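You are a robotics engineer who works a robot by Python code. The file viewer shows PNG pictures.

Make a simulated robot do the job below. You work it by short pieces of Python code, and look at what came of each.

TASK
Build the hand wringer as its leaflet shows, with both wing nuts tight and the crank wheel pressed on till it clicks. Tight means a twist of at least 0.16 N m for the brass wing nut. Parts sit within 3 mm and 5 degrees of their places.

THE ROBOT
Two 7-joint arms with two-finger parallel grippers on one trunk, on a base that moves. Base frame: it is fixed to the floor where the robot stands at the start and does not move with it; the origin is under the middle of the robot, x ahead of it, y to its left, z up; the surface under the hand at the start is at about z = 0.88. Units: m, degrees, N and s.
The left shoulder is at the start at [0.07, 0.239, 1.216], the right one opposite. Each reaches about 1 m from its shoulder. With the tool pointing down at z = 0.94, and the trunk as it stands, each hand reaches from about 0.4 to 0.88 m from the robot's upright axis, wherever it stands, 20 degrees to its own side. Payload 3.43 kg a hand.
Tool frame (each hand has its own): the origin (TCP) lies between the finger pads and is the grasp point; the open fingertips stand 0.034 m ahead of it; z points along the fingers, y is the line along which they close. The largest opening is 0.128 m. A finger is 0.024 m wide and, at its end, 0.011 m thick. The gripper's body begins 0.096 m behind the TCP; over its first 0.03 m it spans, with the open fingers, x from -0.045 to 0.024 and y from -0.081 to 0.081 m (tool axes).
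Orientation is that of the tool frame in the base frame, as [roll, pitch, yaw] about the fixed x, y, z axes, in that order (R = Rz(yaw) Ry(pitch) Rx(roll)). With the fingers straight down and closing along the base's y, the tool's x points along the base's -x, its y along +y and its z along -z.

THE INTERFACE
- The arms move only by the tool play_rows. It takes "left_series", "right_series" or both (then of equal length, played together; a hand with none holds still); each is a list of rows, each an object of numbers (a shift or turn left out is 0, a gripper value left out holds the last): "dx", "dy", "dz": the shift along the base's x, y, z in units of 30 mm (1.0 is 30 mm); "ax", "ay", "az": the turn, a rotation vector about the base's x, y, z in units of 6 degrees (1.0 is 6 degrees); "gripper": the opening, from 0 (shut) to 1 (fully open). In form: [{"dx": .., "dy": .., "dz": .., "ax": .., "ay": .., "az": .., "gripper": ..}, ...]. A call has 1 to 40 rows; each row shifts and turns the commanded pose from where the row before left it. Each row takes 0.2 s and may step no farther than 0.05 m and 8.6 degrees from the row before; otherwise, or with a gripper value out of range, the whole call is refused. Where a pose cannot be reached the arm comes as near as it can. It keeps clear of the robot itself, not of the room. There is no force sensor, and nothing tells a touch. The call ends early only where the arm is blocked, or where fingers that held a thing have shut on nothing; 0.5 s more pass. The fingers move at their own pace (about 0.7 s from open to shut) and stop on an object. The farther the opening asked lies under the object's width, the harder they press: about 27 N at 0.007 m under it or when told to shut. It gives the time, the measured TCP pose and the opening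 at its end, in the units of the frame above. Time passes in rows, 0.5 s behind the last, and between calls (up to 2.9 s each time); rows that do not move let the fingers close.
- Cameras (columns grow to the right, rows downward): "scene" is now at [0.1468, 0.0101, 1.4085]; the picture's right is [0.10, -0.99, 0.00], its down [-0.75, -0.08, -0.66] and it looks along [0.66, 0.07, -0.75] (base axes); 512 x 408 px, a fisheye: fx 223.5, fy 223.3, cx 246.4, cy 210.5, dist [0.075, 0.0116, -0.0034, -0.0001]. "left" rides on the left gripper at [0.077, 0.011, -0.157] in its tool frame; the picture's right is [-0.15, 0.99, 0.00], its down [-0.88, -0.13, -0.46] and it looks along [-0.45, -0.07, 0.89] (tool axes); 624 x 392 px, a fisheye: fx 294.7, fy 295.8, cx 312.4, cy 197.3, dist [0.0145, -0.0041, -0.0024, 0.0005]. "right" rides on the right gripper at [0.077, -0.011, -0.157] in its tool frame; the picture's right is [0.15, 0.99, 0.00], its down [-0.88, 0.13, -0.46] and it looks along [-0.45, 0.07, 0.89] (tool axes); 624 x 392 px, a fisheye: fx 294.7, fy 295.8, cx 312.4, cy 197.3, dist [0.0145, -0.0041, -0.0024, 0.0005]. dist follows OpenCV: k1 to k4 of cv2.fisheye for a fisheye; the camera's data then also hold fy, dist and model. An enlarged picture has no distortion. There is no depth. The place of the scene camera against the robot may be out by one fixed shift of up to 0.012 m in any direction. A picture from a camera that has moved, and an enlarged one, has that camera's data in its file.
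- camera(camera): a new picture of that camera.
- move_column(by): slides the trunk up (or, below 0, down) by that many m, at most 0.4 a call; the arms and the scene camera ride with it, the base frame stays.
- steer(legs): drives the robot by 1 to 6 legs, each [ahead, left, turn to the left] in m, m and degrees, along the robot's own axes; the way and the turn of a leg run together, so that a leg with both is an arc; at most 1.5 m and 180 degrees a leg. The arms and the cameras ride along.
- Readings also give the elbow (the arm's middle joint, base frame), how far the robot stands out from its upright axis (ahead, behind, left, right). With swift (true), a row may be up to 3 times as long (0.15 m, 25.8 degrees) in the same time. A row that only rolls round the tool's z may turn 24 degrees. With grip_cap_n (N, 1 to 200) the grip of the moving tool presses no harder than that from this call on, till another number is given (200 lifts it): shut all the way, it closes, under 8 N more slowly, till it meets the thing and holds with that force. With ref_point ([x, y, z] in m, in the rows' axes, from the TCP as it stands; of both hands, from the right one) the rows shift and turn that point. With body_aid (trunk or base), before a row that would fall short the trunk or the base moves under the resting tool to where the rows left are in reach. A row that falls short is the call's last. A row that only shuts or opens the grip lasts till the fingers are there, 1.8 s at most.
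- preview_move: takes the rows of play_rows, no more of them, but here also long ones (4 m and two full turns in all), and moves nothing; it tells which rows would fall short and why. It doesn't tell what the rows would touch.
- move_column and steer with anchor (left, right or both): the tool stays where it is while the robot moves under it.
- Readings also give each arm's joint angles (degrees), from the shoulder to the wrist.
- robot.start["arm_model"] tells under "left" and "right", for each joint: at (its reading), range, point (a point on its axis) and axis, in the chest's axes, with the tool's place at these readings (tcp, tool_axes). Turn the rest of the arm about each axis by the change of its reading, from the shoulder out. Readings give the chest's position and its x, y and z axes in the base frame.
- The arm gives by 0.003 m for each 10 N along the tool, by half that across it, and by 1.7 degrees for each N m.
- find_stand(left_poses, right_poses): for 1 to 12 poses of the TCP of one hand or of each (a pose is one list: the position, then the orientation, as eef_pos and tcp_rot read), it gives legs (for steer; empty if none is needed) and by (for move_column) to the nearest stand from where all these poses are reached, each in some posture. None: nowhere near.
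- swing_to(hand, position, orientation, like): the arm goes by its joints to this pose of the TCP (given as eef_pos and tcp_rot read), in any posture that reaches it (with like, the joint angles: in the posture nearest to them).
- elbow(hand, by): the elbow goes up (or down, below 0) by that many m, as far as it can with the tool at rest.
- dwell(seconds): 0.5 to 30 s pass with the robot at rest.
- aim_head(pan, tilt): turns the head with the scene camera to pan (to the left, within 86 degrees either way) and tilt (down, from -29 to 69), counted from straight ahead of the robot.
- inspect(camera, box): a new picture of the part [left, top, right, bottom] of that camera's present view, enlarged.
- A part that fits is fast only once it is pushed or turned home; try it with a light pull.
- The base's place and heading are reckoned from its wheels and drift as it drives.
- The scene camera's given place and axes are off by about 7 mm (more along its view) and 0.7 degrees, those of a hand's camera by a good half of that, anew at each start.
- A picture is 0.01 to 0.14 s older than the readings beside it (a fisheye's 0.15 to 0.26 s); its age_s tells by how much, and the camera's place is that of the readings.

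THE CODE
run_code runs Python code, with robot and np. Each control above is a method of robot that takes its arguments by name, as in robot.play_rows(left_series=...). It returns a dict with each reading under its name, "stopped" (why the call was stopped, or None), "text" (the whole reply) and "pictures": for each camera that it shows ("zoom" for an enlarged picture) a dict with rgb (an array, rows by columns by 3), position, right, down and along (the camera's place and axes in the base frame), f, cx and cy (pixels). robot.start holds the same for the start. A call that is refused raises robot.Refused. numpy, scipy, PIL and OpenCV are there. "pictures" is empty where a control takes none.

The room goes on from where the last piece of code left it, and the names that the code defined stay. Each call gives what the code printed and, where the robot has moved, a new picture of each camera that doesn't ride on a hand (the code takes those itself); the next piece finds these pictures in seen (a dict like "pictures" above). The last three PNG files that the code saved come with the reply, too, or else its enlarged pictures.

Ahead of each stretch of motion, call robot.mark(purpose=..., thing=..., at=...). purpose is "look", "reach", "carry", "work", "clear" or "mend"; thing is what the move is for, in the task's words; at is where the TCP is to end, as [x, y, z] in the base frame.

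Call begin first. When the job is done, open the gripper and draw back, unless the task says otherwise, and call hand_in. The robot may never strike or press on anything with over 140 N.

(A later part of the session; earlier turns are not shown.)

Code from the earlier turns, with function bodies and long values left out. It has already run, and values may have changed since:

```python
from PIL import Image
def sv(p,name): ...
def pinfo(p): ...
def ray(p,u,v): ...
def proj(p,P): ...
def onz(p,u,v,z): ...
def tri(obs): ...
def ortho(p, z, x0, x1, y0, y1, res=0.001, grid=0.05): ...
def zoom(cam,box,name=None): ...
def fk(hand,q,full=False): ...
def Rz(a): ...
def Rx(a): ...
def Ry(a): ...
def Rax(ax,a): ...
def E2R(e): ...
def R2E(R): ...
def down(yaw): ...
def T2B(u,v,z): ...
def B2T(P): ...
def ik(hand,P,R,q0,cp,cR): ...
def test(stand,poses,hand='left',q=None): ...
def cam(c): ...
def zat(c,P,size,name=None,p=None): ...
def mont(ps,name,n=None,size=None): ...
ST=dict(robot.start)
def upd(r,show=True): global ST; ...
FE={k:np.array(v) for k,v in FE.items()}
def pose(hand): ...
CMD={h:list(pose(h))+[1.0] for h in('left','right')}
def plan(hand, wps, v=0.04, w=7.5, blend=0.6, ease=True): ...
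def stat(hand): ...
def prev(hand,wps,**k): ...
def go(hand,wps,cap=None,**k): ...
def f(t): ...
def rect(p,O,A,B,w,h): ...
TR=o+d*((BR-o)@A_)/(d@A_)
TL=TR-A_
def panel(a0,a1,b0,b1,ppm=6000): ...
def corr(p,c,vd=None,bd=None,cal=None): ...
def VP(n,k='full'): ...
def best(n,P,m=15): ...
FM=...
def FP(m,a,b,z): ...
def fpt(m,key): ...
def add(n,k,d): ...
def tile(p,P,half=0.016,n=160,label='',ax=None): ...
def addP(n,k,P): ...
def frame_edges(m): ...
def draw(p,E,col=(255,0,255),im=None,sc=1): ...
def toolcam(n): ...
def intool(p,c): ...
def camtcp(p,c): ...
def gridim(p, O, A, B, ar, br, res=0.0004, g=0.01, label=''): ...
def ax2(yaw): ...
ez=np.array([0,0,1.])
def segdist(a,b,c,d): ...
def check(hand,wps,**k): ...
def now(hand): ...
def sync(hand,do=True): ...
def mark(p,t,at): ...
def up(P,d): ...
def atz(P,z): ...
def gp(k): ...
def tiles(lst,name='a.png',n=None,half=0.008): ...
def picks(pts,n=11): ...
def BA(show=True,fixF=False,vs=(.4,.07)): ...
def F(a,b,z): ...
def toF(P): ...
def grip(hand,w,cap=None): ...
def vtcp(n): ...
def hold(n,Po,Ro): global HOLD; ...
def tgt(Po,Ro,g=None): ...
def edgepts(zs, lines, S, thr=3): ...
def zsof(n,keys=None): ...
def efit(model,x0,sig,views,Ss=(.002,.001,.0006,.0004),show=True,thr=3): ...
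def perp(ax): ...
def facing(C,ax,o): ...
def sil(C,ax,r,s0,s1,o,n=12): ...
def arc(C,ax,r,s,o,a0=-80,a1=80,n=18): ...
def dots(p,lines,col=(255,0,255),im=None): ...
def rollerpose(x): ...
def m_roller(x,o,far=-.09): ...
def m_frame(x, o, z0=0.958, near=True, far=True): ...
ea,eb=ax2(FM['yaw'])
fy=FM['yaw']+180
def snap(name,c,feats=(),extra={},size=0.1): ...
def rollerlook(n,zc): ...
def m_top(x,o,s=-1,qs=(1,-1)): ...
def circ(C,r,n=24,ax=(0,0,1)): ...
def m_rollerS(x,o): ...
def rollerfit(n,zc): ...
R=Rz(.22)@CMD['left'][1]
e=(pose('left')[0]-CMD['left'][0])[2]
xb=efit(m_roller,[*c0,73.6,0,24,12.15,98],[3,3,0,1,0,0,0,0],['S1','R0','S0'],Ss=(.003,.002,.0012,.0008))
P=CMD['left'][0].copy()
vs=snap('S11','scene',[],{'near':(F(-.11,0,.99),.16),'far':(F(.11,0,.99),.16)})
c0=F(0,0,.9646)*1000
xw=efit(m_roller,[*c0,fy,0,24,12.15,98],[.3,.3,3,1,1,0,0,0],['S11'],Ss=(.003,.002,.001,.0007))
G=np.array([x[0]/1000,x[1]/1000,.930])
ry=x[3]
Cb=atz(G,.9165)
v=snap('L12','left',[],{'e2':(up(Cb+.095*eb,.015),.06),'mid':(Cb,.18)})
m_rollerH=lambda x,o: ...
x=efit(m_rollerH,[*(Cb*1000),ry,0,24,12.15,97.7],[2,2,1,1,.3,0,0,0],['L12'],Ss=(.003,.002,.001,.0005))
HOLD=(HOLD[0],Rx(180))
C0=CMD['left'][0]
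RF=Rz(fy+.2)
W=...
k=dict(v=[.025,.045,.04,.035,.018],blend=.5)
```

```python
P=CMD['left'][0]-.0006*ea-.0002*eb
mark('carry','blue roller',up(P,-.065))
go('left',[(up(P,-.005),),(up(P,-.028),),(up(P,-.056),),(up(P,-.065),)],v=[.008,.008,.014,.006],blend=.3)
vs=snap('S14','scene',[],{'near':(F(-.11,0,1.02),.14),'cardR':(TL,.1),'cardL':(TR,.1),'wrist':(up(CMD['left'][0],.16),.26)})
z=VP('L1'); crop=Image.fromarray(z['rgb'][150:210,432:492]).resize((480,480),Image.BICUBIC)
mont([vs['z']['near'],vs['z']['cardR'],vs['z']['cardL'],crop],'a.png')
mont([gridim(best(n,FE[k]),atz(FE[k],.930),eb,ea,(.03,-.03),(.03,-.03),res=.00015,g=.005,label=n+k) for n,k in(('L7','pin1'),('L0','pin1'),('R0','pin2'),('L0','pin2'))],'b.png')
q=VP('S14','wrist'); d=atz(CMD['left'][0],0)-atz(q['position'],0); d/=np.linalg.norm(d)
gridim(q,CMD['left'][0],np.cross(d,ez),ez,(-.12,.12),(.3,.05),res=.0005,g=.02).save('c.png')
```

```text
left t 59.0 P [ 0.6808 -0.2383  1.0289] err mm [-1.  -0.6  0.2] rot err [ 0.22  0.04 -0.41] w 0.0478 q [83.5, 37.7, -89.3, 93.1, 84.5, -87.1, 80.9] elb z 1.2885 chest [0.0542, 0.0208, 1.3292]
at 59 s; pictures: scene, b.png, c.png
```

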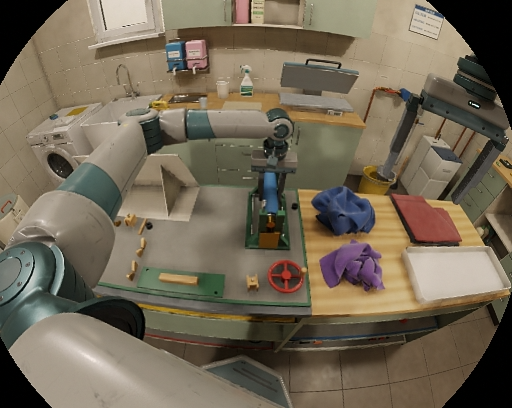

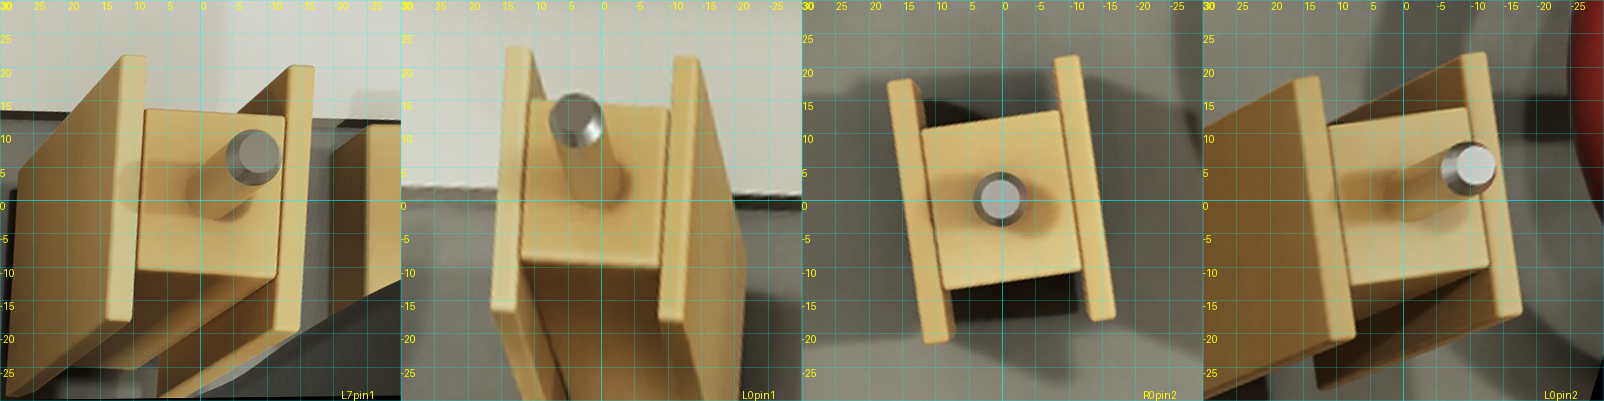

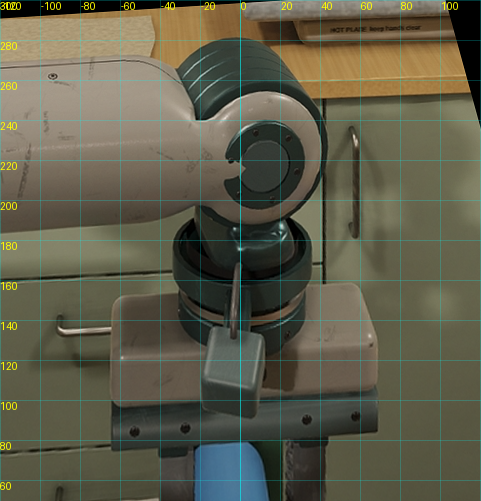

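View /workdir/runs/start0/a.png

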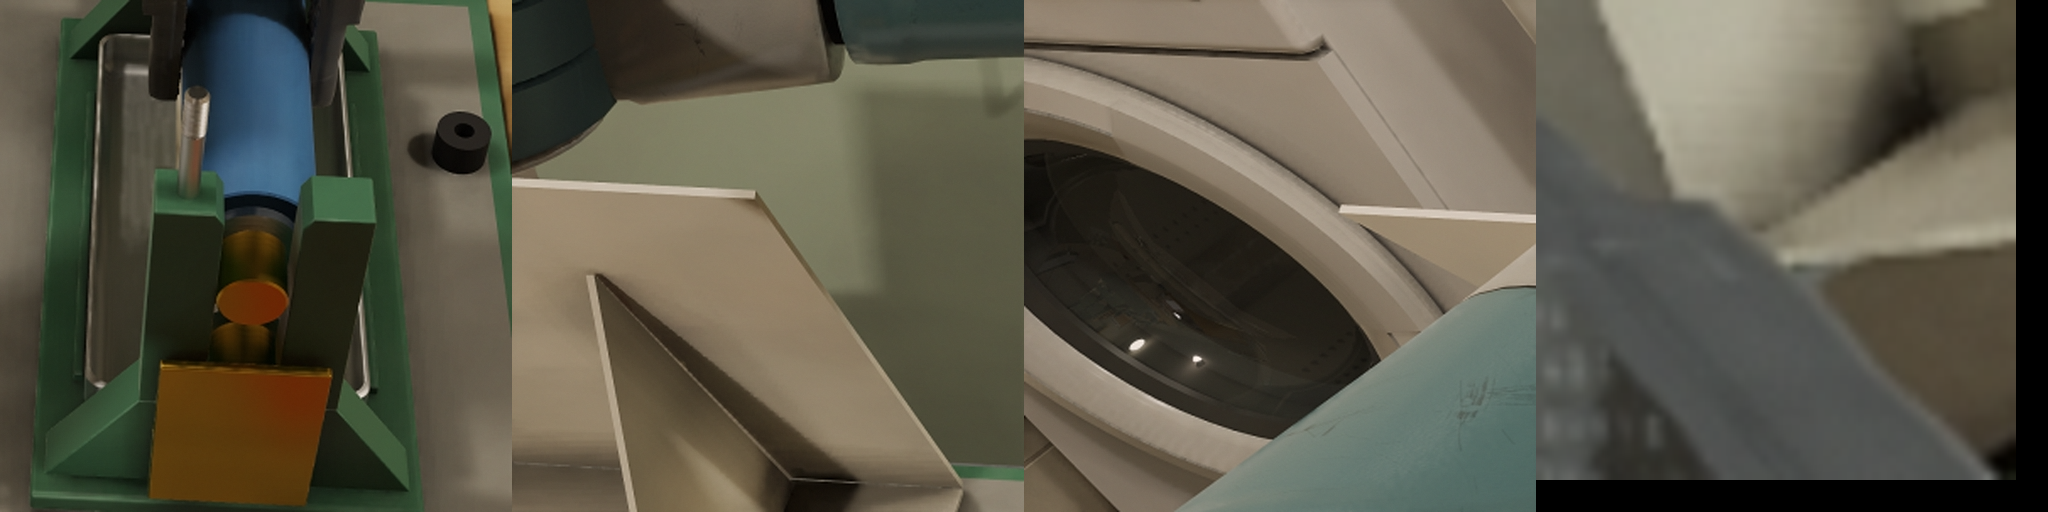

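```python
TR,e=tri([(VP('S14','cardL'),316,210),(VP('L2','card'),44,490)]); TL=onz(VP('S14','cardR'),756-512,195,TR[2]); print(toF(TR),toF(TL),e)
def m_block(x,o,core=True):
    C=np.array(x[:3])/1000;R=Rz(x[3])@Ry(x[4])@Rx(x[5]); P=lambda a,b,z=0:C+R@np.array([a,b,z])/1000; L=[]
    for s in(1,-1):
        L.append(np.linspace(P(-18,s*14.3),P(18,s*14.3),14))
        if core: L.append(np.linspace(P(s*12.1,-9),P(s*12.1,9),8))
        for q in(1,-1):
            L.append(np.linspace(P(q*19.7,s*11.3),P(q*19.7,s*13.6),4)); L.append(np.linspace(P(q*13.5,s*10.6),P(q*19,s*10.6),4))
    return L
xb1=efit(m_block,[765.3,265.7,931,FM['yaw']-3.4,0,0],[2,2,.01,2,0,0],['L7'])
x_=efit(m_block,xb1,[2,2,3,2,0,0],['L7','L11'])
x_=efit(m_block,xb1,[2,2,3,2,0,0],['L7','L11','L0','L1','S1','S0'])
xb2=efit(m_block,[438.4,-121.3,930.5,FM['yaw']+8,0,0],[2,2,3,2,0,0],['R0','L0','L1','S1','S0','R1'])
ba,bb=ax2(xb2[3]); C=xb2[:3]/1000; ba1,bb1=ax2(xb1[3]); C1=xb1[:3]/1000
mont([gridim(best('L0',C),C+.0143*bb,ba,ez,(-.03,.03),(.015,-.05),res=.00015,g=.005),gridim(best('S0',C1),C1-.0197*ba1,bb1,ez,(.03,-.03),(.015,-.05),res=.00015,g=.005),gridim(best('L11',C1),C1-.0197*ba1,bb1,ez,(.03,-.03),(.015,-.05),res=.00015,g=.005),gridim(best('L11',C1),C1-.0121*ba1,bb1,ez,(.03,-.03),(.015,-.05),res=.00015,g=.005)],'a.png')
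print({k:toF(FE[k]).round(4) for k in FE})
```

```text
[0.0209 0.7047 1.156 ] [0.0103 0.2849 1.156 ] [0.2, 0.2]
fit [764.53 266.52 931.   -19.13   0.     0.  ] sd [0.08 0.08 0.01 0.27 0.   0.  ] n 76 inl 0.45
fit [764.01 268.73 933.36 -19.14   0.     0.  ] sd [0.14 0.2  0.26 0.22 0.   0.  ] n 114 inl 0.89
fit [764.65 267.79 932.32 -19.22   0.     0.  ] sd [0.07 0.04 0.07 0.14 0.   0.  ] n 390 inl 0.64
fit [ 438.4  -121.09  931.22   -7.69    0.      0.  ] sd [0.05 0.04 0.09 0.13 0.   0.  ] n 381 inl 0.56
{'holeL': array([-0.2435,  0.3792,  0.8992]), 'holeR': array([-0.2959,  0.1499,  0.8989]), 'studN': array([-0.1149,  0.0249,  1.1011]), 'studF': array([ 0.1149, -0.0249,  1.1011]), 'pin1': array([-0.0585,  0.5087,  0.9436]), 'pin2': array([-0.2663,  0.0461,  0.9422]), 'rub1': array([-0.0662,  0.4329,  0.9077]), 'rub2': array([ 0.0658, -0.1085,  0.9068]), 'hub': array([-0.2372, -0.0536,  0.9216]), 'nut1': array([-0.1798,  0.7055,  0.9038]), 'nut2': array([-0.0682,  0.5716,  0.9049])}
at 59 s; pictures: a.png
```

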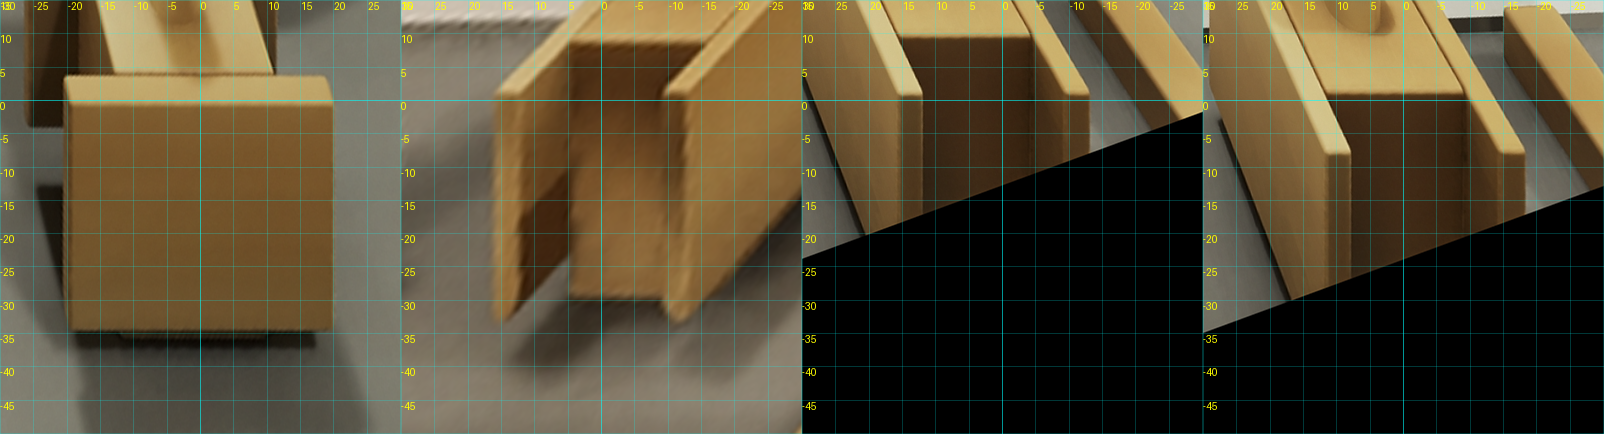

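```python
ZT=.891; xb1=x_.copy()
P=CMD['left'][0].copy()
mark('clear','blue roller',up(P,.07)); grip('left',.066)
G=up(xb2[:3]/1000,.014); Rg=down(xb2[3]+180)
W=[(up(P,.075),),(F(-.055,0,1.165),),(F(-.17,.03,1.165),Rg,.05),(up(G,.11),Rg,.044),(up(G,.045),)]
k=dict(v=[.03,.04,.045,.04,.025])
check('left',W,**k)
mark('reach','bearing block',G); go('left',W,**k)
v=snap('L15','left',['holeR','hub'],{'blk':(xb2[:3]/1000,.06),'wheel':(FE['hub'],.14)},size=.06)
x=efit(m_block,xb2,[2,2,.7,2,0,0],['L15'],Ss=(.003,.002,.001,.0005))
mont([v['full'],dots(VP('L15','blk'),m_block(x,0)),v['z']['wheel']],'a.png',size=480)
tiles([('L15',k) for k in('pin2','holeR','hub')],'b.png',half=.016)
```

```text
left t 59.5 P [ 0.6798 -0.238   1.0301] err mm [-2.  -0.3  1.4] rot err [ 0.22  0.04 -0.41] w 0.0658 q [83.5, 37.7, -89.2, 93.0, 84.5, -87.1, 80.7] elb z 1.2885 chest [0.0529, 0.0208, 1.3279]
model: ikerr 0.0 card 0.143 studs 0.175 q [ 77.  39. -96. 138.  73. -88. 133.] elbow [0.679 0.116 1.246] qmin [ 77.  38. -96.  92.  73. -97.  80.] qmax [ 95.  42. -84. 140.  98. -88. 134.]
16 rows; every row is in reach
left t 63.2 P [ 0.4365 -0.1213  0.9899] err mm [-1.9 -0.2 -0.3] rot err [ 0.11  0.09 -0.21] w 0.0436 q [76.3, 38.6, -96.2, 137.9, 71.8, -88.3, 133.4] elb z 1.2497 chest [0.0533, 0.0229, 1.3355]
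L15 read-cmd mm [-1.5 -0.3 -1.2] [ 0.14  0.03 -0.35]
fit [ 437.89 -121.95  932.09   -7.4     0.      0.  ] sd [0.2  0.09 0.5  0.23 0.   0.  ] n 76 inl 0.84
at 63 s; pictures: scene, a.png, b.png
```

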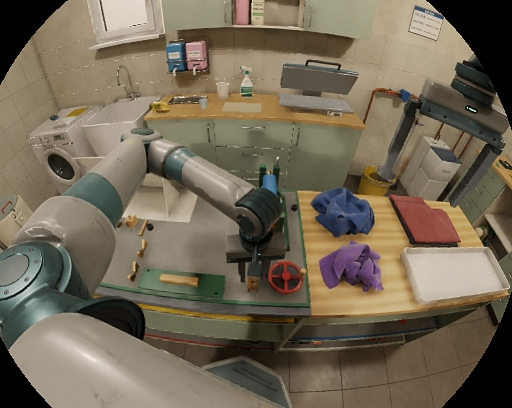

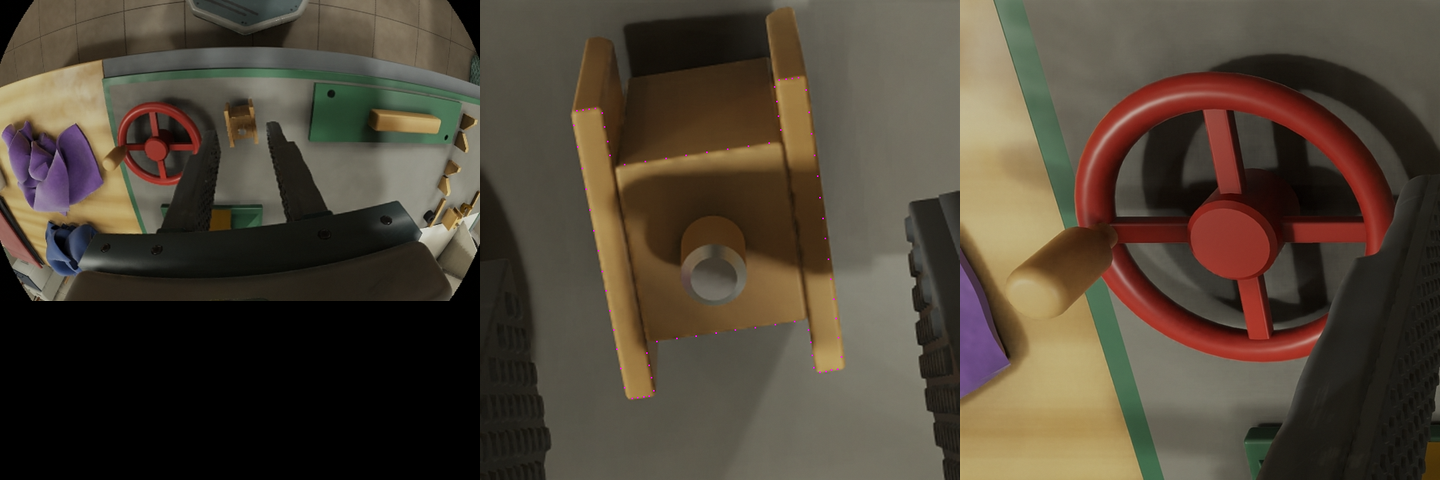

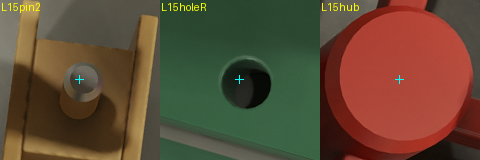

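```python
picks([(83,84),(246,83),(405,76)])
G=atz(x[:3]/1000,.9457); Rg=down(x[3]+180)
mark('reach','bearing block',G); go('left',[(G,Rg)],v=.018); grip('left',.018)
v=snap('L16','left',[],{'blk':(x[:3]/1000,.06)})
x=efit(m_block,x,[2,2,.7,2,0,0],['L16'],Ss=(.002,.001,.0005))
hold('L16',x[:3]/1000,Rz(x[3]+180))
assert abs(ST['left_gripper_width']-.0285)<.002
C0=CMD['left'][0]; RF=Rz(FM['yaw']+90.2); aN=-FM['a']-.001
W=[(up(C0,.06),),tgt(F(-.21,.02,1.13),Rz(FM['yaw']+110)),tgt(F(aN,-.0004,1.157),RF),tgt(F(aN,-.0004,1.103),RF)]
k=dict(v=[.03,.04,.035,.018],blend=.5)
check('left',W,**k)
mark('carry','bearing block',tgt(F(aN,0,1.065),RF)[0]); go('left',W,**k)
def blocklook(n,s):
    C=CMD['left'][0]+CMD['left'][1]@HOLD[0]
    v=snap('L'+n,'left',[],{'blk':(C,.06),'post':(F(s*.115,.02,1.055),.05)})
    vs=snap('S'+n,'scene',[],{'near':(F(s*.115,0,1.06),.13)})
    x=efit(m_block,[*(C*1000),FM['yaw']+90,0,0],[2,2,.3,2,0,0],['L'+n],Ss=(.002,.001,.0005)); print('block',toF(x[:3]/1000)*1000-[s*FM['a']*1000,0,0],'yaw',x[3]-FM['yaw']-90)
    mt=lambda y,o:m_top(y,o,s,(1,))
    y=efit(mt,[0,0,1.5,0],[2,2,.3,1],['L'+n],Ss=(.003,.002,.001,.0005))
    mont([dots(VP('L'+n,'blk'),m_block(x,0)),dots(VP('L'+n,'post'),mt(y,0)),vs['z']['near']],'a.png',size=480)
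blocklook('17',-1)
```

```text
left t 64.8 P [ 0.4382 -0.1236  0.9463] err mm [ 0.3 -1.6  0.6] rot err [ 0.22  0.17 -0.1 ] w 0.0436 q [71.6, 38.3, -98.6, 134.9, 65.7, -86.4, 132.1] elb z 1.2182 chest [0.0531, 0.0228, 1.3355]
left t 65.3 P [ 0.4365 -0.1228  0.9466] err mm [-1.4 -0.8  0.9] rot err [ 0.24  0.27 -0.1 ] w 0.0283 q [71.6, 38.5, -98.6, 134.9, 65.7, -86.3, 132.1] elb z 1.2182 chest [0.0532, 0.0229, 1.3355]
L16 read-cmd mm [-1.6 -1.3  0.9] [ 0.16  0.29 -0.01]
fit [ 437.18 -121.85  932.31   -7.5     0.      0.  ] sd [0.21 0.09 0.43 0.21 0.   0.  ] n 76 inl 0.82
in tool [ 0.7164  0.0108 13.3945] [180.     0.     0.09]
model: ikerr 0.0 card 0.137 studs 0.168 q [ 90.  39. -87. 113.  91. -93.  10.] elbow [0.686 0.11  1.336] qmin [ 73.  39. -98. 113.  67. -96.  10.] qmax [ 94.  39. -85. 138.  96. -87. 133.]
20 rows; every row is in reach
left t 69.7 P [ 0.5687 -0.2082  1.1167] err mm [-1.5 -0.8  0.3] rot err [ 0.24 -0.27 -0.11] w 0.0283 q [91.3, 38.9, -87.9, 114.4, 91.7, -92.5, 11.2] elb z 1.3424 chest [0.0539, 0.0215, 1.3318]
L17 read-cmd mm [-0.6  0.8 -0.6] [ 0.12 -0.28  0.09]
fit [ 570.3  -207.08 1102.84   74.27    0.      0.  ] sd [0.09 0.16 0.27 0.25 0.   0.  ] n 74 inl 0.51
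block [  -1.0159   -0.7682 1102.8428] yaw 0.05494859306760702
fit [0.71 0.15 1.54 0.  ] sd [0.3  0.12 0.3  0.57] n 30 inl 0.7
at 70 s; pictures: scene, a.png
```

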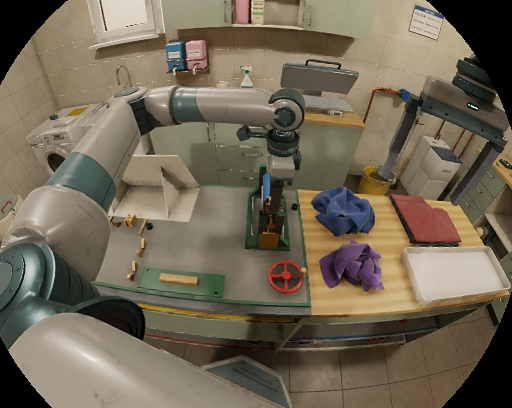

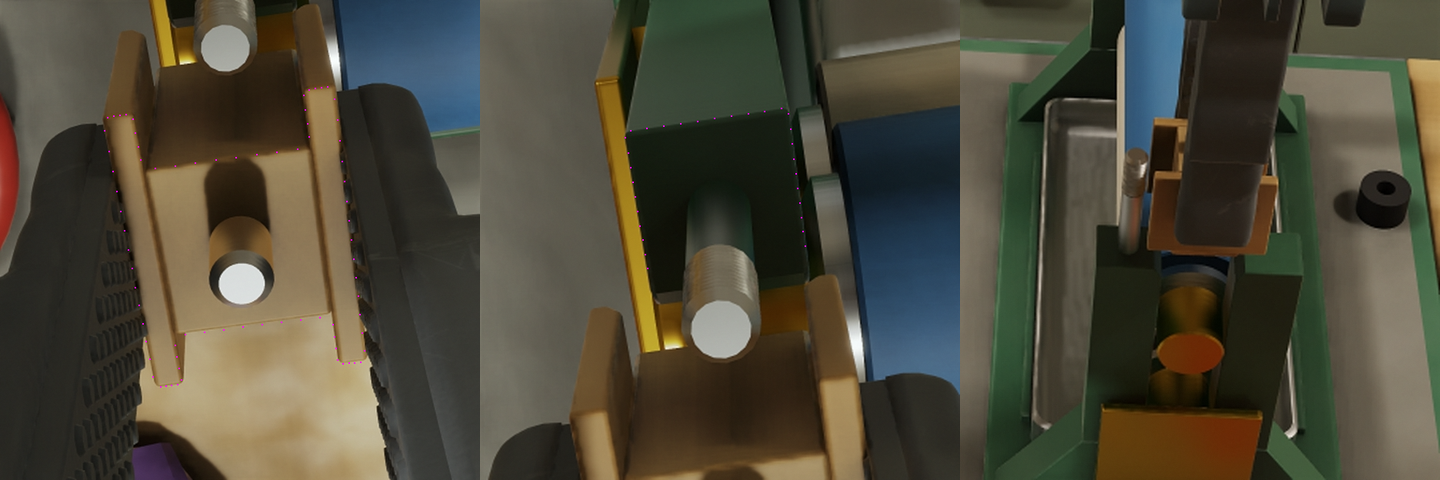

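```python
def fitcirc(n,C,r,sz=0,sr=.3,Ss=(.002,.001,.0005,.0003),show=False,a=None):
    def m(x,o):
        c=circ(x[:3]/1000,x[3]/1000,36); return [c if a is None else c[a]]
    x=efit(m,[*(np.array(C)*1000),r*1000],[2,2,sz,sr],[n] if isinstance(n,str) else n,Ss=Ss,show=show); return x[:3]/1000,x[3]
def m_face(x,o):
    C=F(x[0]/1000,x[1]/1000,x[2]/1000); P=lambda b,z:C+(-14.3*ea+b*eb+z*ez)/1000
    return [np.linspace(P(s*19.7,-2),P(s*19.7,-32),14) for s in(1,-1)]+[np.linspace(P(s*19,-34),P(s*14,-34),4) for s in(1,-1)]
def blockS(n,s,z):
    x=efit(m_face,[s*115,0,z],[0,2,2],['S'+n],Ss=(.002,.001,.0007))
    ys=efit(lambda x,o:m_frame(x,o,z0=1.0,far=s>0,near=s<0),[0,0,0,0,114.9,9.9,35.9,13,0,0],[1,1,0,0,0,0,0,0,0,0],['S'+n],Ss=(.002,.001,.0007))
c,r_=fitcirc('L17',up(FE['studN'],.001),.003,show=True); print(toF(c)*1000)
blockS('17',-1,1102)
```

```text
fit [ 579.25 -182.49 1102.12    2.94] sd [0.07 0.07 0.   0.05] n 36 inl 1.0
[-114.0403   25.3367 1102.1244]
fit [-115.     -0.9  1103.87] sd [0.   0.09 0.17] n 31 inl 0.68
fit [  0.3   -0.15   0.     0.   114.9    9.9   35.9   13.     0.     0.  ] sd [0.1  0.06 0.   0.   0.   0.   0.   0.   0.   0.  ] n 88 inl 0.53
at 70 s; pictures: none, as the robot has not moved
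```

```python
P=CMD['left'][0]+.0017*ea+.0009*eb
mark('carry','bearing block',up(P,-.038))
go('left',[(up(P,-.004),),(up(P,-.016),),(up(P,-.038),)],v=[.005,.006,.008],blend=.3)
vs=snap('S18','scene',[],{'near':(F(-.115,0,1.04),.13)})
blockS('18',-1,1065); mont([cam('left'),vs['z']['near']],'a.png',size=480)
```

```text
left t 71.5 P [ 0.5703 -0.2073  1.0807] err mm [-1.8 -0.3  2.3] rot err [ 0.33 -0.3  -0.11] w 0.0283 q [87.9, 39.0, -89.4, 114.5, 87.9, -90.3, 11.1] elb z 1.321 chest [0.0537, 0.0215, 1.3318]
fit [-115.     -0.28 1065.  ] sd [0.   0.09 2.  ] n 16 inl 0.81
fit [  0.35  -0.38   0.     0.   114.9    9.9   35.9   13.     0.     0.  ] sd [0.1  0.06 0.   0.   0.   0.   0.   0.   0.   0.  ] n 77 inl 0.48
at 72 s; pictures: scene, a.png
```

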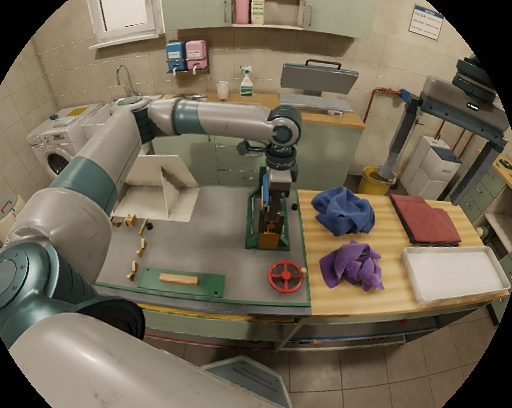

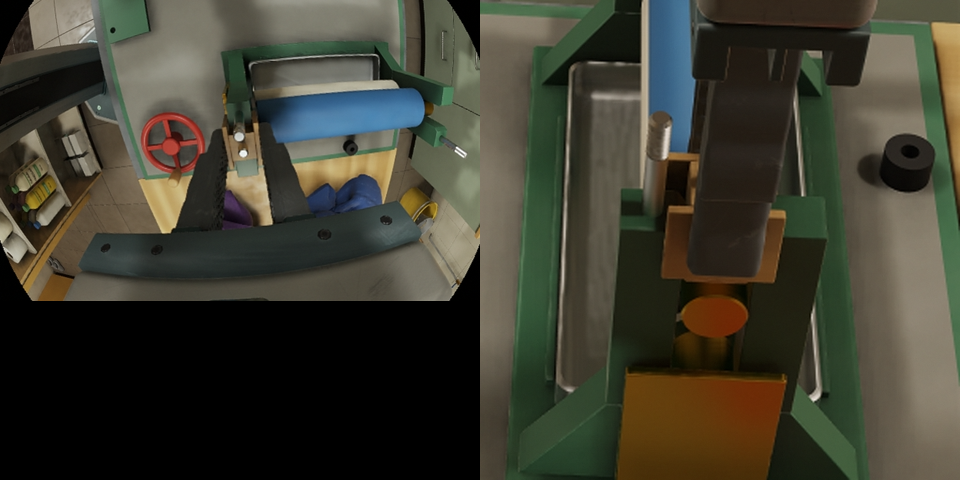

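```python
v=snap('L18','left',['rub2','studF','studN','hub'],{'wheel':(FE['hub'],.14)},size=.05)
P=CMD['left'][0].copy()
mark('clear','bearing block',up(P,.07)); grip('left',.044)
G=atz(xb1[:3]/1000,.9463); Rg=down(xb1[3]+180)
W=[(up(P,.085),),(F(-.13,.25,1.15),down(115)),(up(G,.09)-.02*ea,Rg),(up(G,.045),)]
k=dict(v=[.03,.045,.045,.025])
check('left',W,**k)
mark('reach','bearing block',G); go('left',W,**k)
v=snap('L19','left',['rub1','nut2','nut1','holeL'],{'blk':(xb1[:3]/1000,.06)},size=.06)
x=efit(m_block,xb1,[2,2,.7,2,0,0],['L19'],Ss=(.003,.002,.001,.0005))
mont([v['full'],dots(VP('L19','blk'),m_block(x,0)),v['z']['nut2'],v['z']['nut1']],'a.png',size=440)
tiles([('L19',k) for k in('pin1','rub1','nut2','nut1')]+[('L18',k) for k in('rub2','studF','studN','hub')],'b.png',half=.016)
```

```text
L18 read-cmd mm [-1.9 -0.4  0.3] [ 0.26 -0.23  0.02]
left t 72.4 P [ 0.5703 -0.2072  1.0788] err mm [-1.8 -0.2  0.4] rot err [ 0.36 -0.2  -0.11] w 0.0442 q [87.8, 39.1, -89.4, 114.3, 87.8, -90.2, 10.9] elb z 1.3205 chest [0.0535, 0.0216, 1.3317]
model: ikerr 0.0 card 0.103 studs 0.225 q [  83.   96. -101.  104.   86.  -73.   30.] elbow [0.531 0.491 1.328] qmin [  83.   39. -101.  104.   86.  -96.   10.] qmax [ 95.  99. -85. 130.  97. -73.  32.]
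19 rows; every row is in reach
left t 77.1 P [0.7634 0.2676 0.9898] err mm [-1.2 -0.2 -1.5] rot err [ 0.32 -0.01 -0.38] w 0.0442 q [78.5, 96.6, -96.2, 105.1, 86.3, -72.5, 30.6] elb z 1.3318 chest [0.0522, 0.0258, 1.3314]
L19 read-cmd mm [-0.3  1.2 -1.5] [ 0.18 -0.04 -0.33]
fit [765.07 266.94 933.23 -18.79   0.     0.  ] sd [0.19 0.12 0.52 0.22 0.   0.  ] n 76 inl 0.71
at 77 s; pictures: scene, a.png, b.png
```

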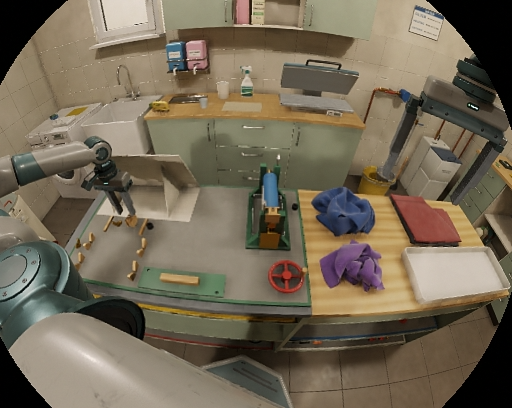

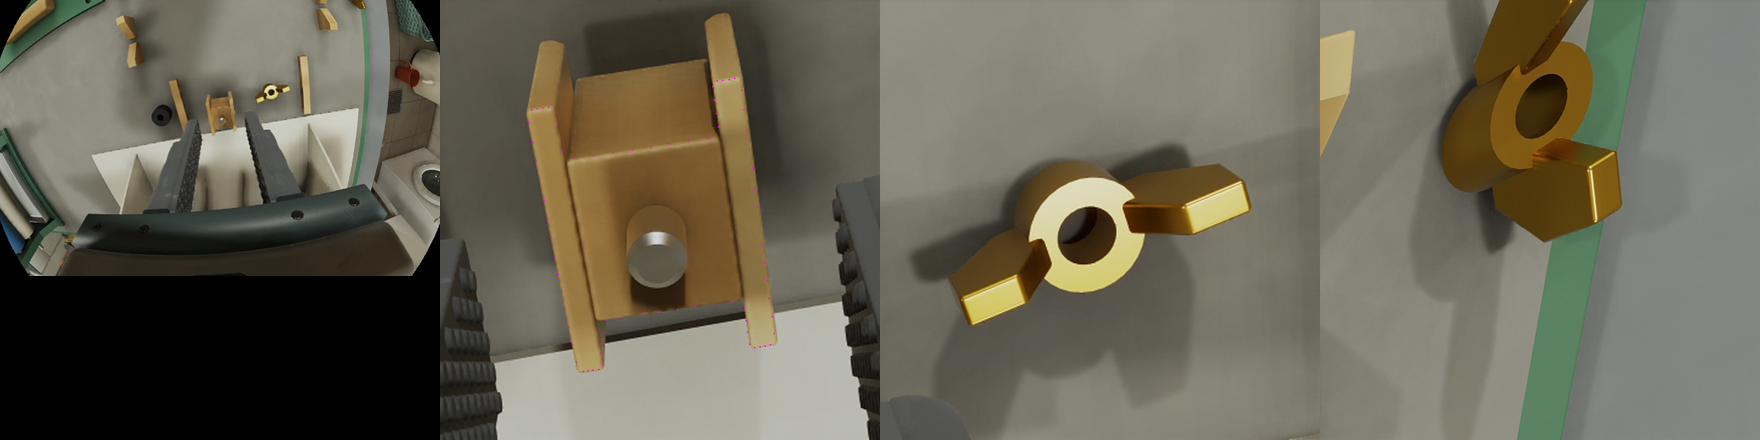

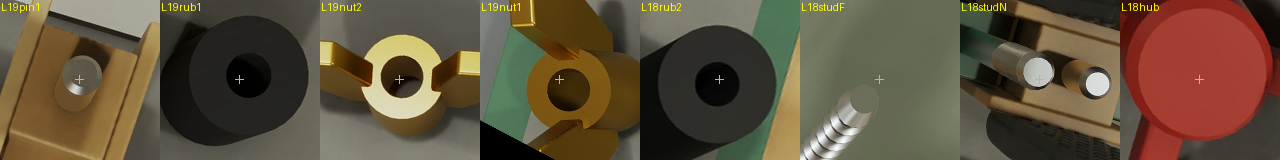

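```python
picks([(82,73),(249,75),(402,76),(568,90),(717,84),(864,100),(1039,72),(1202,68)])
G=atz(x[:3]/1000,.9467); Rg=down(x[3]+180)
mark('reach','bearing block',G); go('left',[(G,Rg)],v=.018); grip('left',.018)
v=snap('L20','left',[],{'blk':(x[:3]/1000,.06)})
x=efit(m_block,x,[2,2,.7,2,0,0],['L20'],Ss=(.002,.001,.0005))
hold('L20',x[:3]/1000,Rz(x[3]+180))
assert abs(ST['left_gripper_width']-.0285)<.002
C0=CMD['left'][0]; RF=Rz(FM['yaw']+90.2); aF=FM['a']+.0005
W=[(up(C0,.06)-.01*ea,),tgt(F(-.09,.3,1.12),Rz(FM['yaw']+140)),tgt(F(.06,.06,1.16),RF),tgt(F(aF,.0005,1.157),RF),tgt(F(aF,.0005,1.104),RF)]
k=dict(v=[.03,.045,.045,.03,.018],blend=.5)
check('left',W,**k)
mark('carry','bearing block',tgt(F(aF,0,1.065),RF)[0]); go('left',W,**k)
blocklook('21',1); blockS('21',1,1103)
```

```text
left t 78.6 P [0.7651 0.2652 0.947 ] err mm [ 0.  -1.7  0.3] rot err [ 0.09 -0.03 -0.41] w 0.0442 q [74.7, 94.1, -99.3, 102.7, 85.2, -65.7, 31.7] elb z 1.3261 chest [0.0522, 0.0258, 1.3314]
left t 79.1 P [0.7646 0.2657 0.9475] err mm [-0.5 -1.2  0.8] rot err [ 0.13  0.06 -0.41] w 0.0282 q [74.7, 94.1, -99.2, 102.7, 85.3, -65.8, 31.6] elb z 1.3245 chest [0.0522, 0.0258, 1.3314]
L20 read-cmd mm [-1.4 -0.6  0.9] [ 0.04  0.12 -0.2 ]
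fit [763.38 267.63 932.95 -18.75   0.     0.  ] sd [0.2  0.11 0.43 0.23 0.   0.  ] n 76 inl 0.72
in tool [ 1.8256  0.1149 13.7459] [180.     0.    -0.04]
model: ikerr 0.0 card 0.085 studs 0.254 q [ 90.  30. -85.  63.  88. -94. -31.] elbow [0.672 0.045 1.332] qmin [ 75.  29. -98.  62.  86. -99. -31.] qmax [ 93.  97. -83. 122.  94. -67.  32.]
22 rows; every row is in reach
left t 84.7 P [ 0.7915 -0.2716  1.1184] err mm [-1.2 -1.1  0.7] rot err [ 0.19 -0.05 -0.17] w 0.0282 q [91.2, 30.9, -88.5, 66.0, 89.8, -92.3, -29.5] elb z 1.3455 chest [0.0527, 0.0221, 1.3369]
L21 read-cmd mm [-0.1 -1.3  1. ] [ 0.19 -0.11 -0.06]
fit [ 793.35 -268.83 1103.97   74.39    0.      0.  ] sd [0.09 0.13 0.26 0.22 0.   0.  ] n 71 inl 0.76
block [   0.5356    0.5017 1103.9671] yaw 0.18111159379276387
fit [-0.42  0.11  1.5  -0.46] sd [0.32 0.15 0.3  0.65] n 20 inl 0.85
fit [ 115.     -0.47 1103.48] sd [0.   0.09 0.16] n 25 inl 0.76
fit [ -0.07  -0.63   0.     0.   114.9    9.9   35.9   13.     0.     0.  ] sd [0.18 0.05 0.   0.   0.   0.   0.   0.   0.   0.  ] n 78 inl 0.67
at 85 s; pictures: scene, a.png
```

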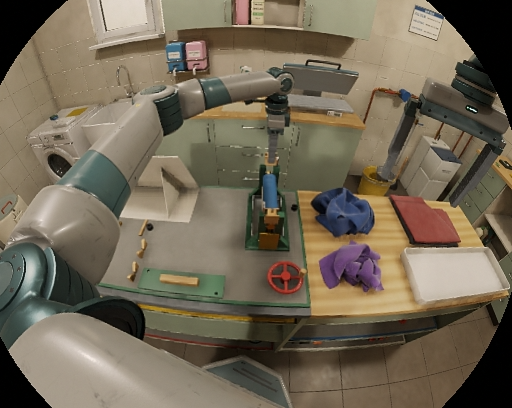

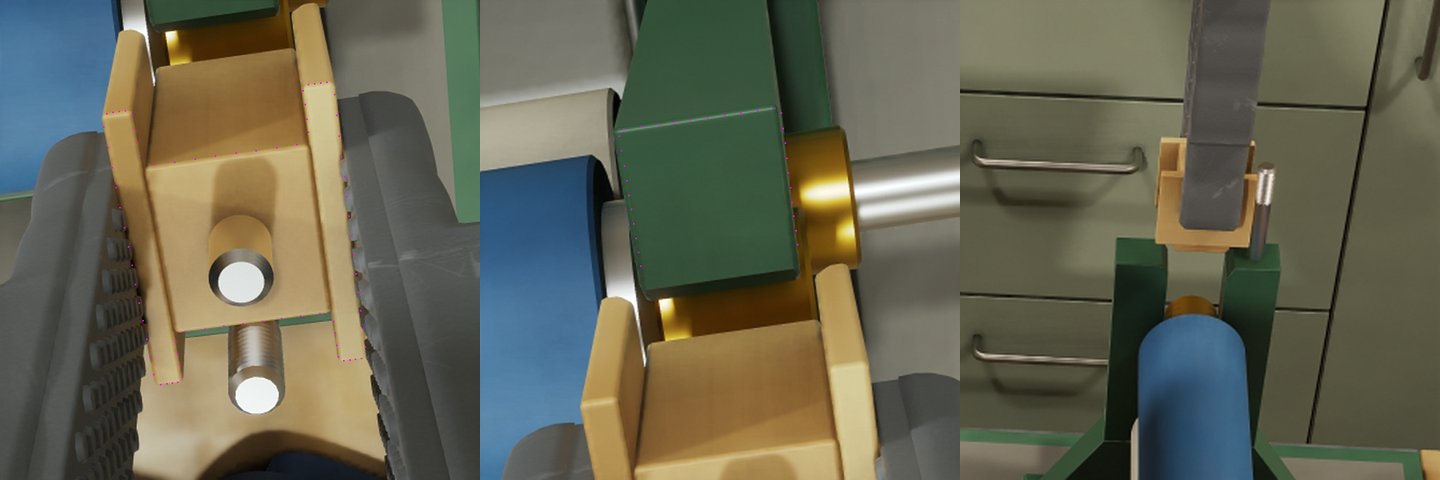

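```python
c,r_=fitcirc('L21',up(FE['studF'],.001),.003,show=True); print(toF(c)*1000); addP('L21','studF',c)
da=(toF(c)[0]-FM['a']-.00042)/2-.00054; print(da)
P=CMD['left'][0]+da*ea-.0003*eb
mark('carry','bearing block',up(P,-.0385))
go('left',[(up(P,-.004),),(up(P,-.016),),(up(P,-.0385),)],v=[.005,.006,.008],blend=.3)
vs=snap('S22','scene',[],{'near':(F(.115,0,1.04),.13)})
v=snap('L22','left',['rub2'],{'blk':(F(.115,-.008,1.08),.05),'pinN':(F(-.115,0,1.077),.06),'shaft':(F(.145,0,.9646),.07)},size=.05)
mont([v['full'],v['z']['shaft'],vs['z']['near']],'a.png',size=480)
```

```text
fit [ 785.66 -292.18 1102.12    2.98] sd [0.08 0.08 0.   0.05] n 36 inl 1.0
[ 114.4266  -24.0579 1102.1244]
-0.0010076906349059868
left t 86.5 P [ 0.7905 -0.2709  1.0798] err mm [-1.2 -0.3  0.6] rot err [ 0.12  0.07 -0.17] w 0.0282 q [88.0, 31.1, -88.6, 66.3, 88.0, -89.6, -29.4] elb z 1.3252 chest [0.0526, 0.0221, 1.3369]
L22 read-cmd mm [1.2 0.1 1.4] [ 0.11 -0.05 -0.06]
at 86 s; pictures: scene, a.png
```

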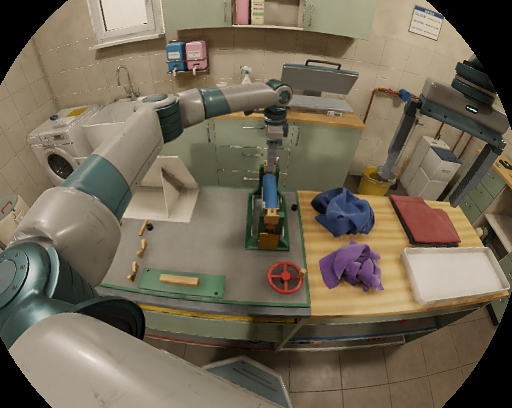

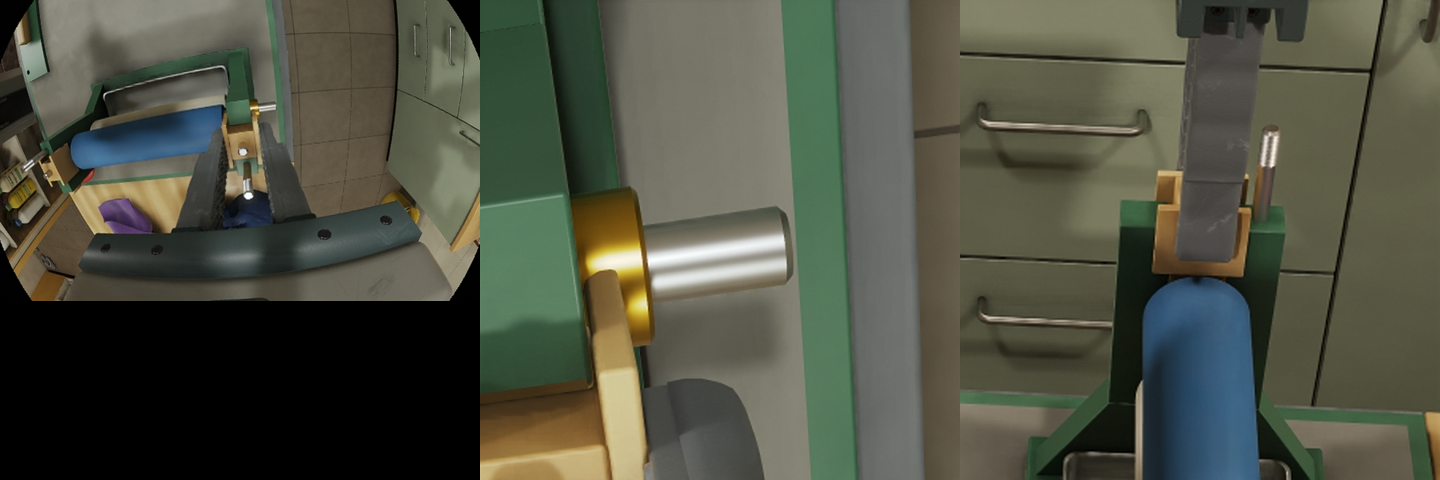

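```python
for n in('L22',):
    c,r_=fitcirc(n,FE['rub2'],.0045,Ss=(.003,.002,.001,.0005),show=True); addP(n,'rub2',c)
FMs=dict(FM); BA(fixF=True)
P=CMD['left'][0].copy()
c,r_=fitcirc('L22',F(.115,0,1.078),.0028,sz=0,show=True); PINF=c; print(toF(c))
mark('clear','bearing block',up(P,.07)); grip('left',.044)
G=atz(FE['rub2'],.929); Rg=down(92)
W=[(up(P,.075),),(atz(G,1.155),Rg),(up(G,.12),Rg,.04),(up(G,.035),)]
k=dict(v=[.03,.035,.04,.025])
check('left',W,**k)
mark('reach','rubber spring',G); go('left',W,**k)
v=snap('L23','left',['rub2'],size=.05)
def m_rub(x,o):
    C=np.array(x[:3])/1000; return [circ(C,x[3]/1000,30),circ(C,x[4]/1000,40)]
x=efit(m_rub,[*(FE['rub2']*1000),4.5,11.9],[2,2,.7,.1,.2],['L23'],Ss=(.003,.002,.001,.0005),thr=1.5)
vs=snap('S23','scene',[],{'h':(F(.07,-.06,1.05),.25)})
mont([v['full'],dots(VP('L23','rub2'),m_rub(x,0)),vs['z']['h']],'a.png',size=480)
```

```text
fit [ 715.52 -361.44  906.76    4.42] sd [0.16 0.22 0.   0.13] n 16 inl 0.62
rms 1.04 [('L1', ('p', 1, -1, -1), 3.6), ('L2', ('p', 1, -1, 1), 2.7), ('S0', ('b', -1, -1), 2.6)] fing 0.4 [11.7644  0.7146 33.9479]
{'cx': 0.6821, 'cy': -0.2379, 'yaw': -15.7874, 'zb': 0.8998, 'Lb': 0.1344, 'Wb': 0.0745, 'a': 0.1149, 'sb': 0.0247, 'zst': 1.1011, 't': 0.0099, 'bo': 0.0359, 'zp': 1.0549, 'zs': 0.9524, 'bs': 0.013}
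{'left': array([-2.35, -5.85,  0.89, -0.11, -0.02,  0.1 ]), 'scene': array([ 5.66,  3.77,  2.66,  0.9 ,  0.34, -0.59])}
{'holeL': array([0.5506, 0.1933, 0.8993]), 'holeR': array([ 0.438 , -0.0133,  0.8987]), 'hub': array([ 0.4394, -0.2252,  0.9216]), 'nut1': array([0.6983, 0.4876, 0.9062]), 'nut2': array([0.7721, 0.3311, 0.9046]), 'pin1': array([0.7643, 0.2678, 0.9436]), 'pin2': array([ 0.4382, -0.1212,  0.9419]), 'rub1': array([0.7358, 0.1965, 0.9083]), 'rub2': array([ 0.7158, -0.3604,  0.9068])}
fit [ 792.51 -267.85 1078.      2.78] sd [0.07 0.08 0.   0.05] n 36 inl 1.0
[0.1144 0.0012 1.078 ]
left t 87.0 P [ 0.7917 -0.2699  1.0795] err mm [0.  0.7 0.3] rot err [ 0.12  0.07 -0.07] w 0.044 q [87.9, 31.1, -88.6, 66.2, 88.0, -89.5, -29.5] elb z 1.3233 chest [0.0529, 0.0222, 1.3368]
model: ikerr 0.0 card 0.184 studs 0.116 q [ 79.  18. -91.  57.  84. -81.  -7.] elbow [ 0.633 -0.038  1.259] qmin [ 79.  18. -91.  57.  84. -95. -30.] qmax [ 93.  30. -87.  64.  91. -81.  -5.]
14 rows; every row is in reach
left t 90.3 P [ 0.7143 -0.359   0.9648] err mm [-1.5  1.4  0.8] rot err [0.3  0.11 0.  ] w 0.041 q [79.9, 18.6, -91.6, 59.6, 84.0, -81.1, -5.3] elb z 1.2615 chest [0.0537, 0.0202, 1.3345]
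L23 read-cmd mm [-1.   1.7  0.7] [ 0.23  0.01 -0.1 ]
fit [ 716.22 -361.57  906.86    4.47   11.91] sd [0.06 0.27 0.68 0.05 0.06] n 70 inl 0.97
at 90 s; pictures: scene, a.png
```

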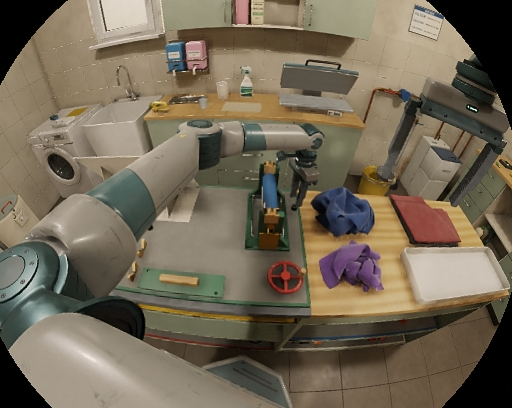

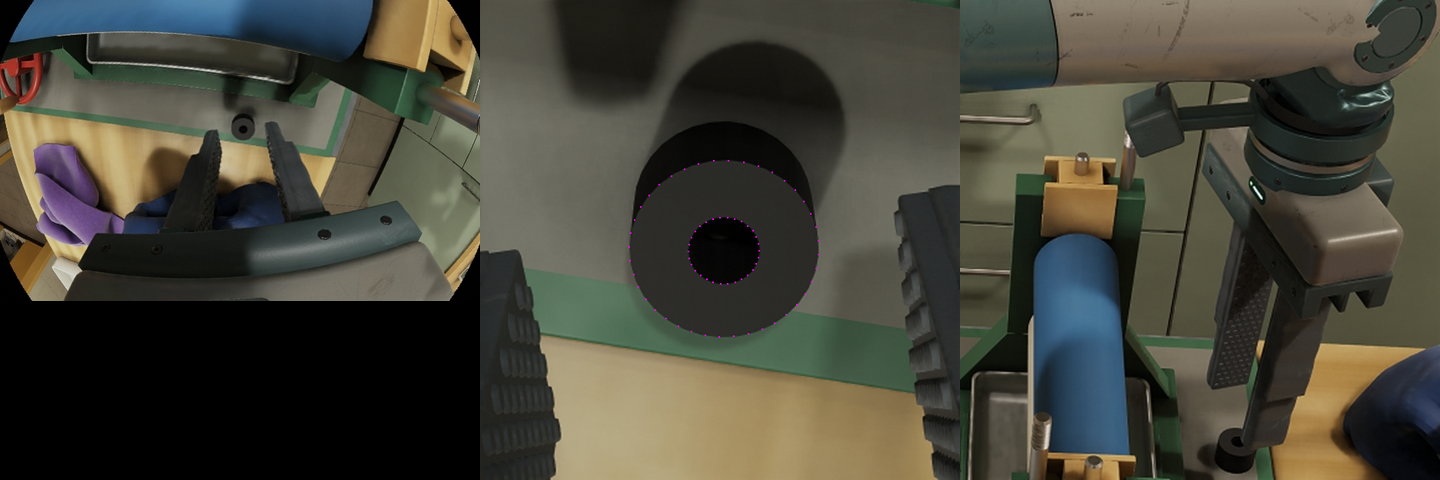

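```python
def rubber(x,n,Rg,path,k,pin,Rp):
    global HOLD
    G=atz(x[:3]/1000,x[2]/1000+.022)
    mark('reach','rubber spring',G); go('left',[(G,Rg)],v=.016); grip('left',.014)
    v=snap('L%d'%n,'left',[],{'rub':(x[:3]/1000,.05)})
    x=efit(m_rub,x,[2,2,.3,0,0],['L%d'%n],Ss=(.002,.001,.0005),thr=1.5)
    hold('L%d'%n,x[:3]/1000,Rg)
    assert abs(ST['left_gripper_width']-.0235)<.002
    W=path+[tgt(atz(pin,1.138),Rp),tgt(atz(pin,1.131),Rp)]
    check('left',W,**k)
    mark('carry','rubber spring',tgt(atz(pin,1.082),Rp)[0]); go('left',W,**k)
    m='L%d'%(n+1)
    v=snap(m,'left',[],{'rub':(atz(pin,1.11),.07)})
    x=efit(m_rub,[*(atz(pin,1.131)*1000),4.47,11.9],[2,2,.2,0,0],[m],Ss=(.002,.001,.0005),thr=1.5); print('rub',toF(x[:3]/1000))
    c,r_=fitcirc(m,pin,.0028,Ss=(.0025,.0015,.0008,.0004),show=True); print('pin',toF(c))
    mont([v['full'],dots(VP(m,'rub'),m_rub(x,0)+[circ(c,r_/1000)])],'a.png',size=480)
    return c-x[:3]/1000
G=x[:3]/1000
D=rubber(x,24,Rg,[(atz(G,1.10),),(atz(G,1.17),)],dict(v=[.04,.04,.025,.01],blend=.5),PINF,down(80))
```

```text
left t 91.6 P [ 0.7141 -0.3618  0.9282] err mm [-2.1 -0.2 -0.7] rot err [0.3  0.11 0.  ] w 0.041 q [77.0, 17.1, -91.6, 56.1, 82.5, -78.7, -6.9] elb z 1.2397 chest [0.0536, 0.0202, 1.3345]
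left t 92.6 P [ 0.7145 -0.3623  0.9284] err mm [-1.7 -0.7 -0.5] rot err [0.29 0.21 0.  ] w 0.0225 q [77.0, 16.9, -91.6, 55.8, 82.5, -78.7, -7.1] elb z 1.2371 chest [0.0536, 0.0202, 1.3345]
L24 read-cmd mm [-0.9 -0.3  0.6] [ 0.24  0.14 -0.13]
fit [ 716.24 -362.04  907.01    4.47   11.91] sd [0.07 0.15 0.29 0.   0.  ] n 68 inl 0.91
in tool [-0.4743 -0.0046 21.8582] [ 0. -0. -0.]
model: ikerr 0.0 card 0.180 studs 0.098 q [ 93.  31. -87.  65.  90. -95. -25.] elbow [0.675 0.048 1.357] qmin [ 78.  17. -91.  56.  83. -96. -25.] qmax [ 94.  31. -86.  65.  91. -79.  -4.]
14 rows; every row is in reach
left t 95.7 P [ 0.7913 -0.2663  1.1529] err mm [-1.3  1.1  0. ] rot err [-0.05 -0.3  -0.  ] w 0.0225 q [93.9, 31.5, -87.9, 66.5, 91.0, -94.9, -23.7] elb z 1.363 chest [0.054, 0.021, 1.3351]
L25 read-cmd mm [-1.3  1.1 -0.9] [ 0.14 -0.15 -0.02]
fit [ 792.53 -267.84 1131.06    4.47   11.9 ] sd [0.07 0.11 0.2  0.   0.  ] n 67 inl 0.96
rub [0.1144 0.0012 1.1311]
fit [ 792.48 -268.97 1078.      2.77] sd [0.09 0.16 0.   0.1 ] n 21 inl 1.0
pin [0.1147 0.0001 1.078 ]
at 96 s; pictures: scene, a.png
```

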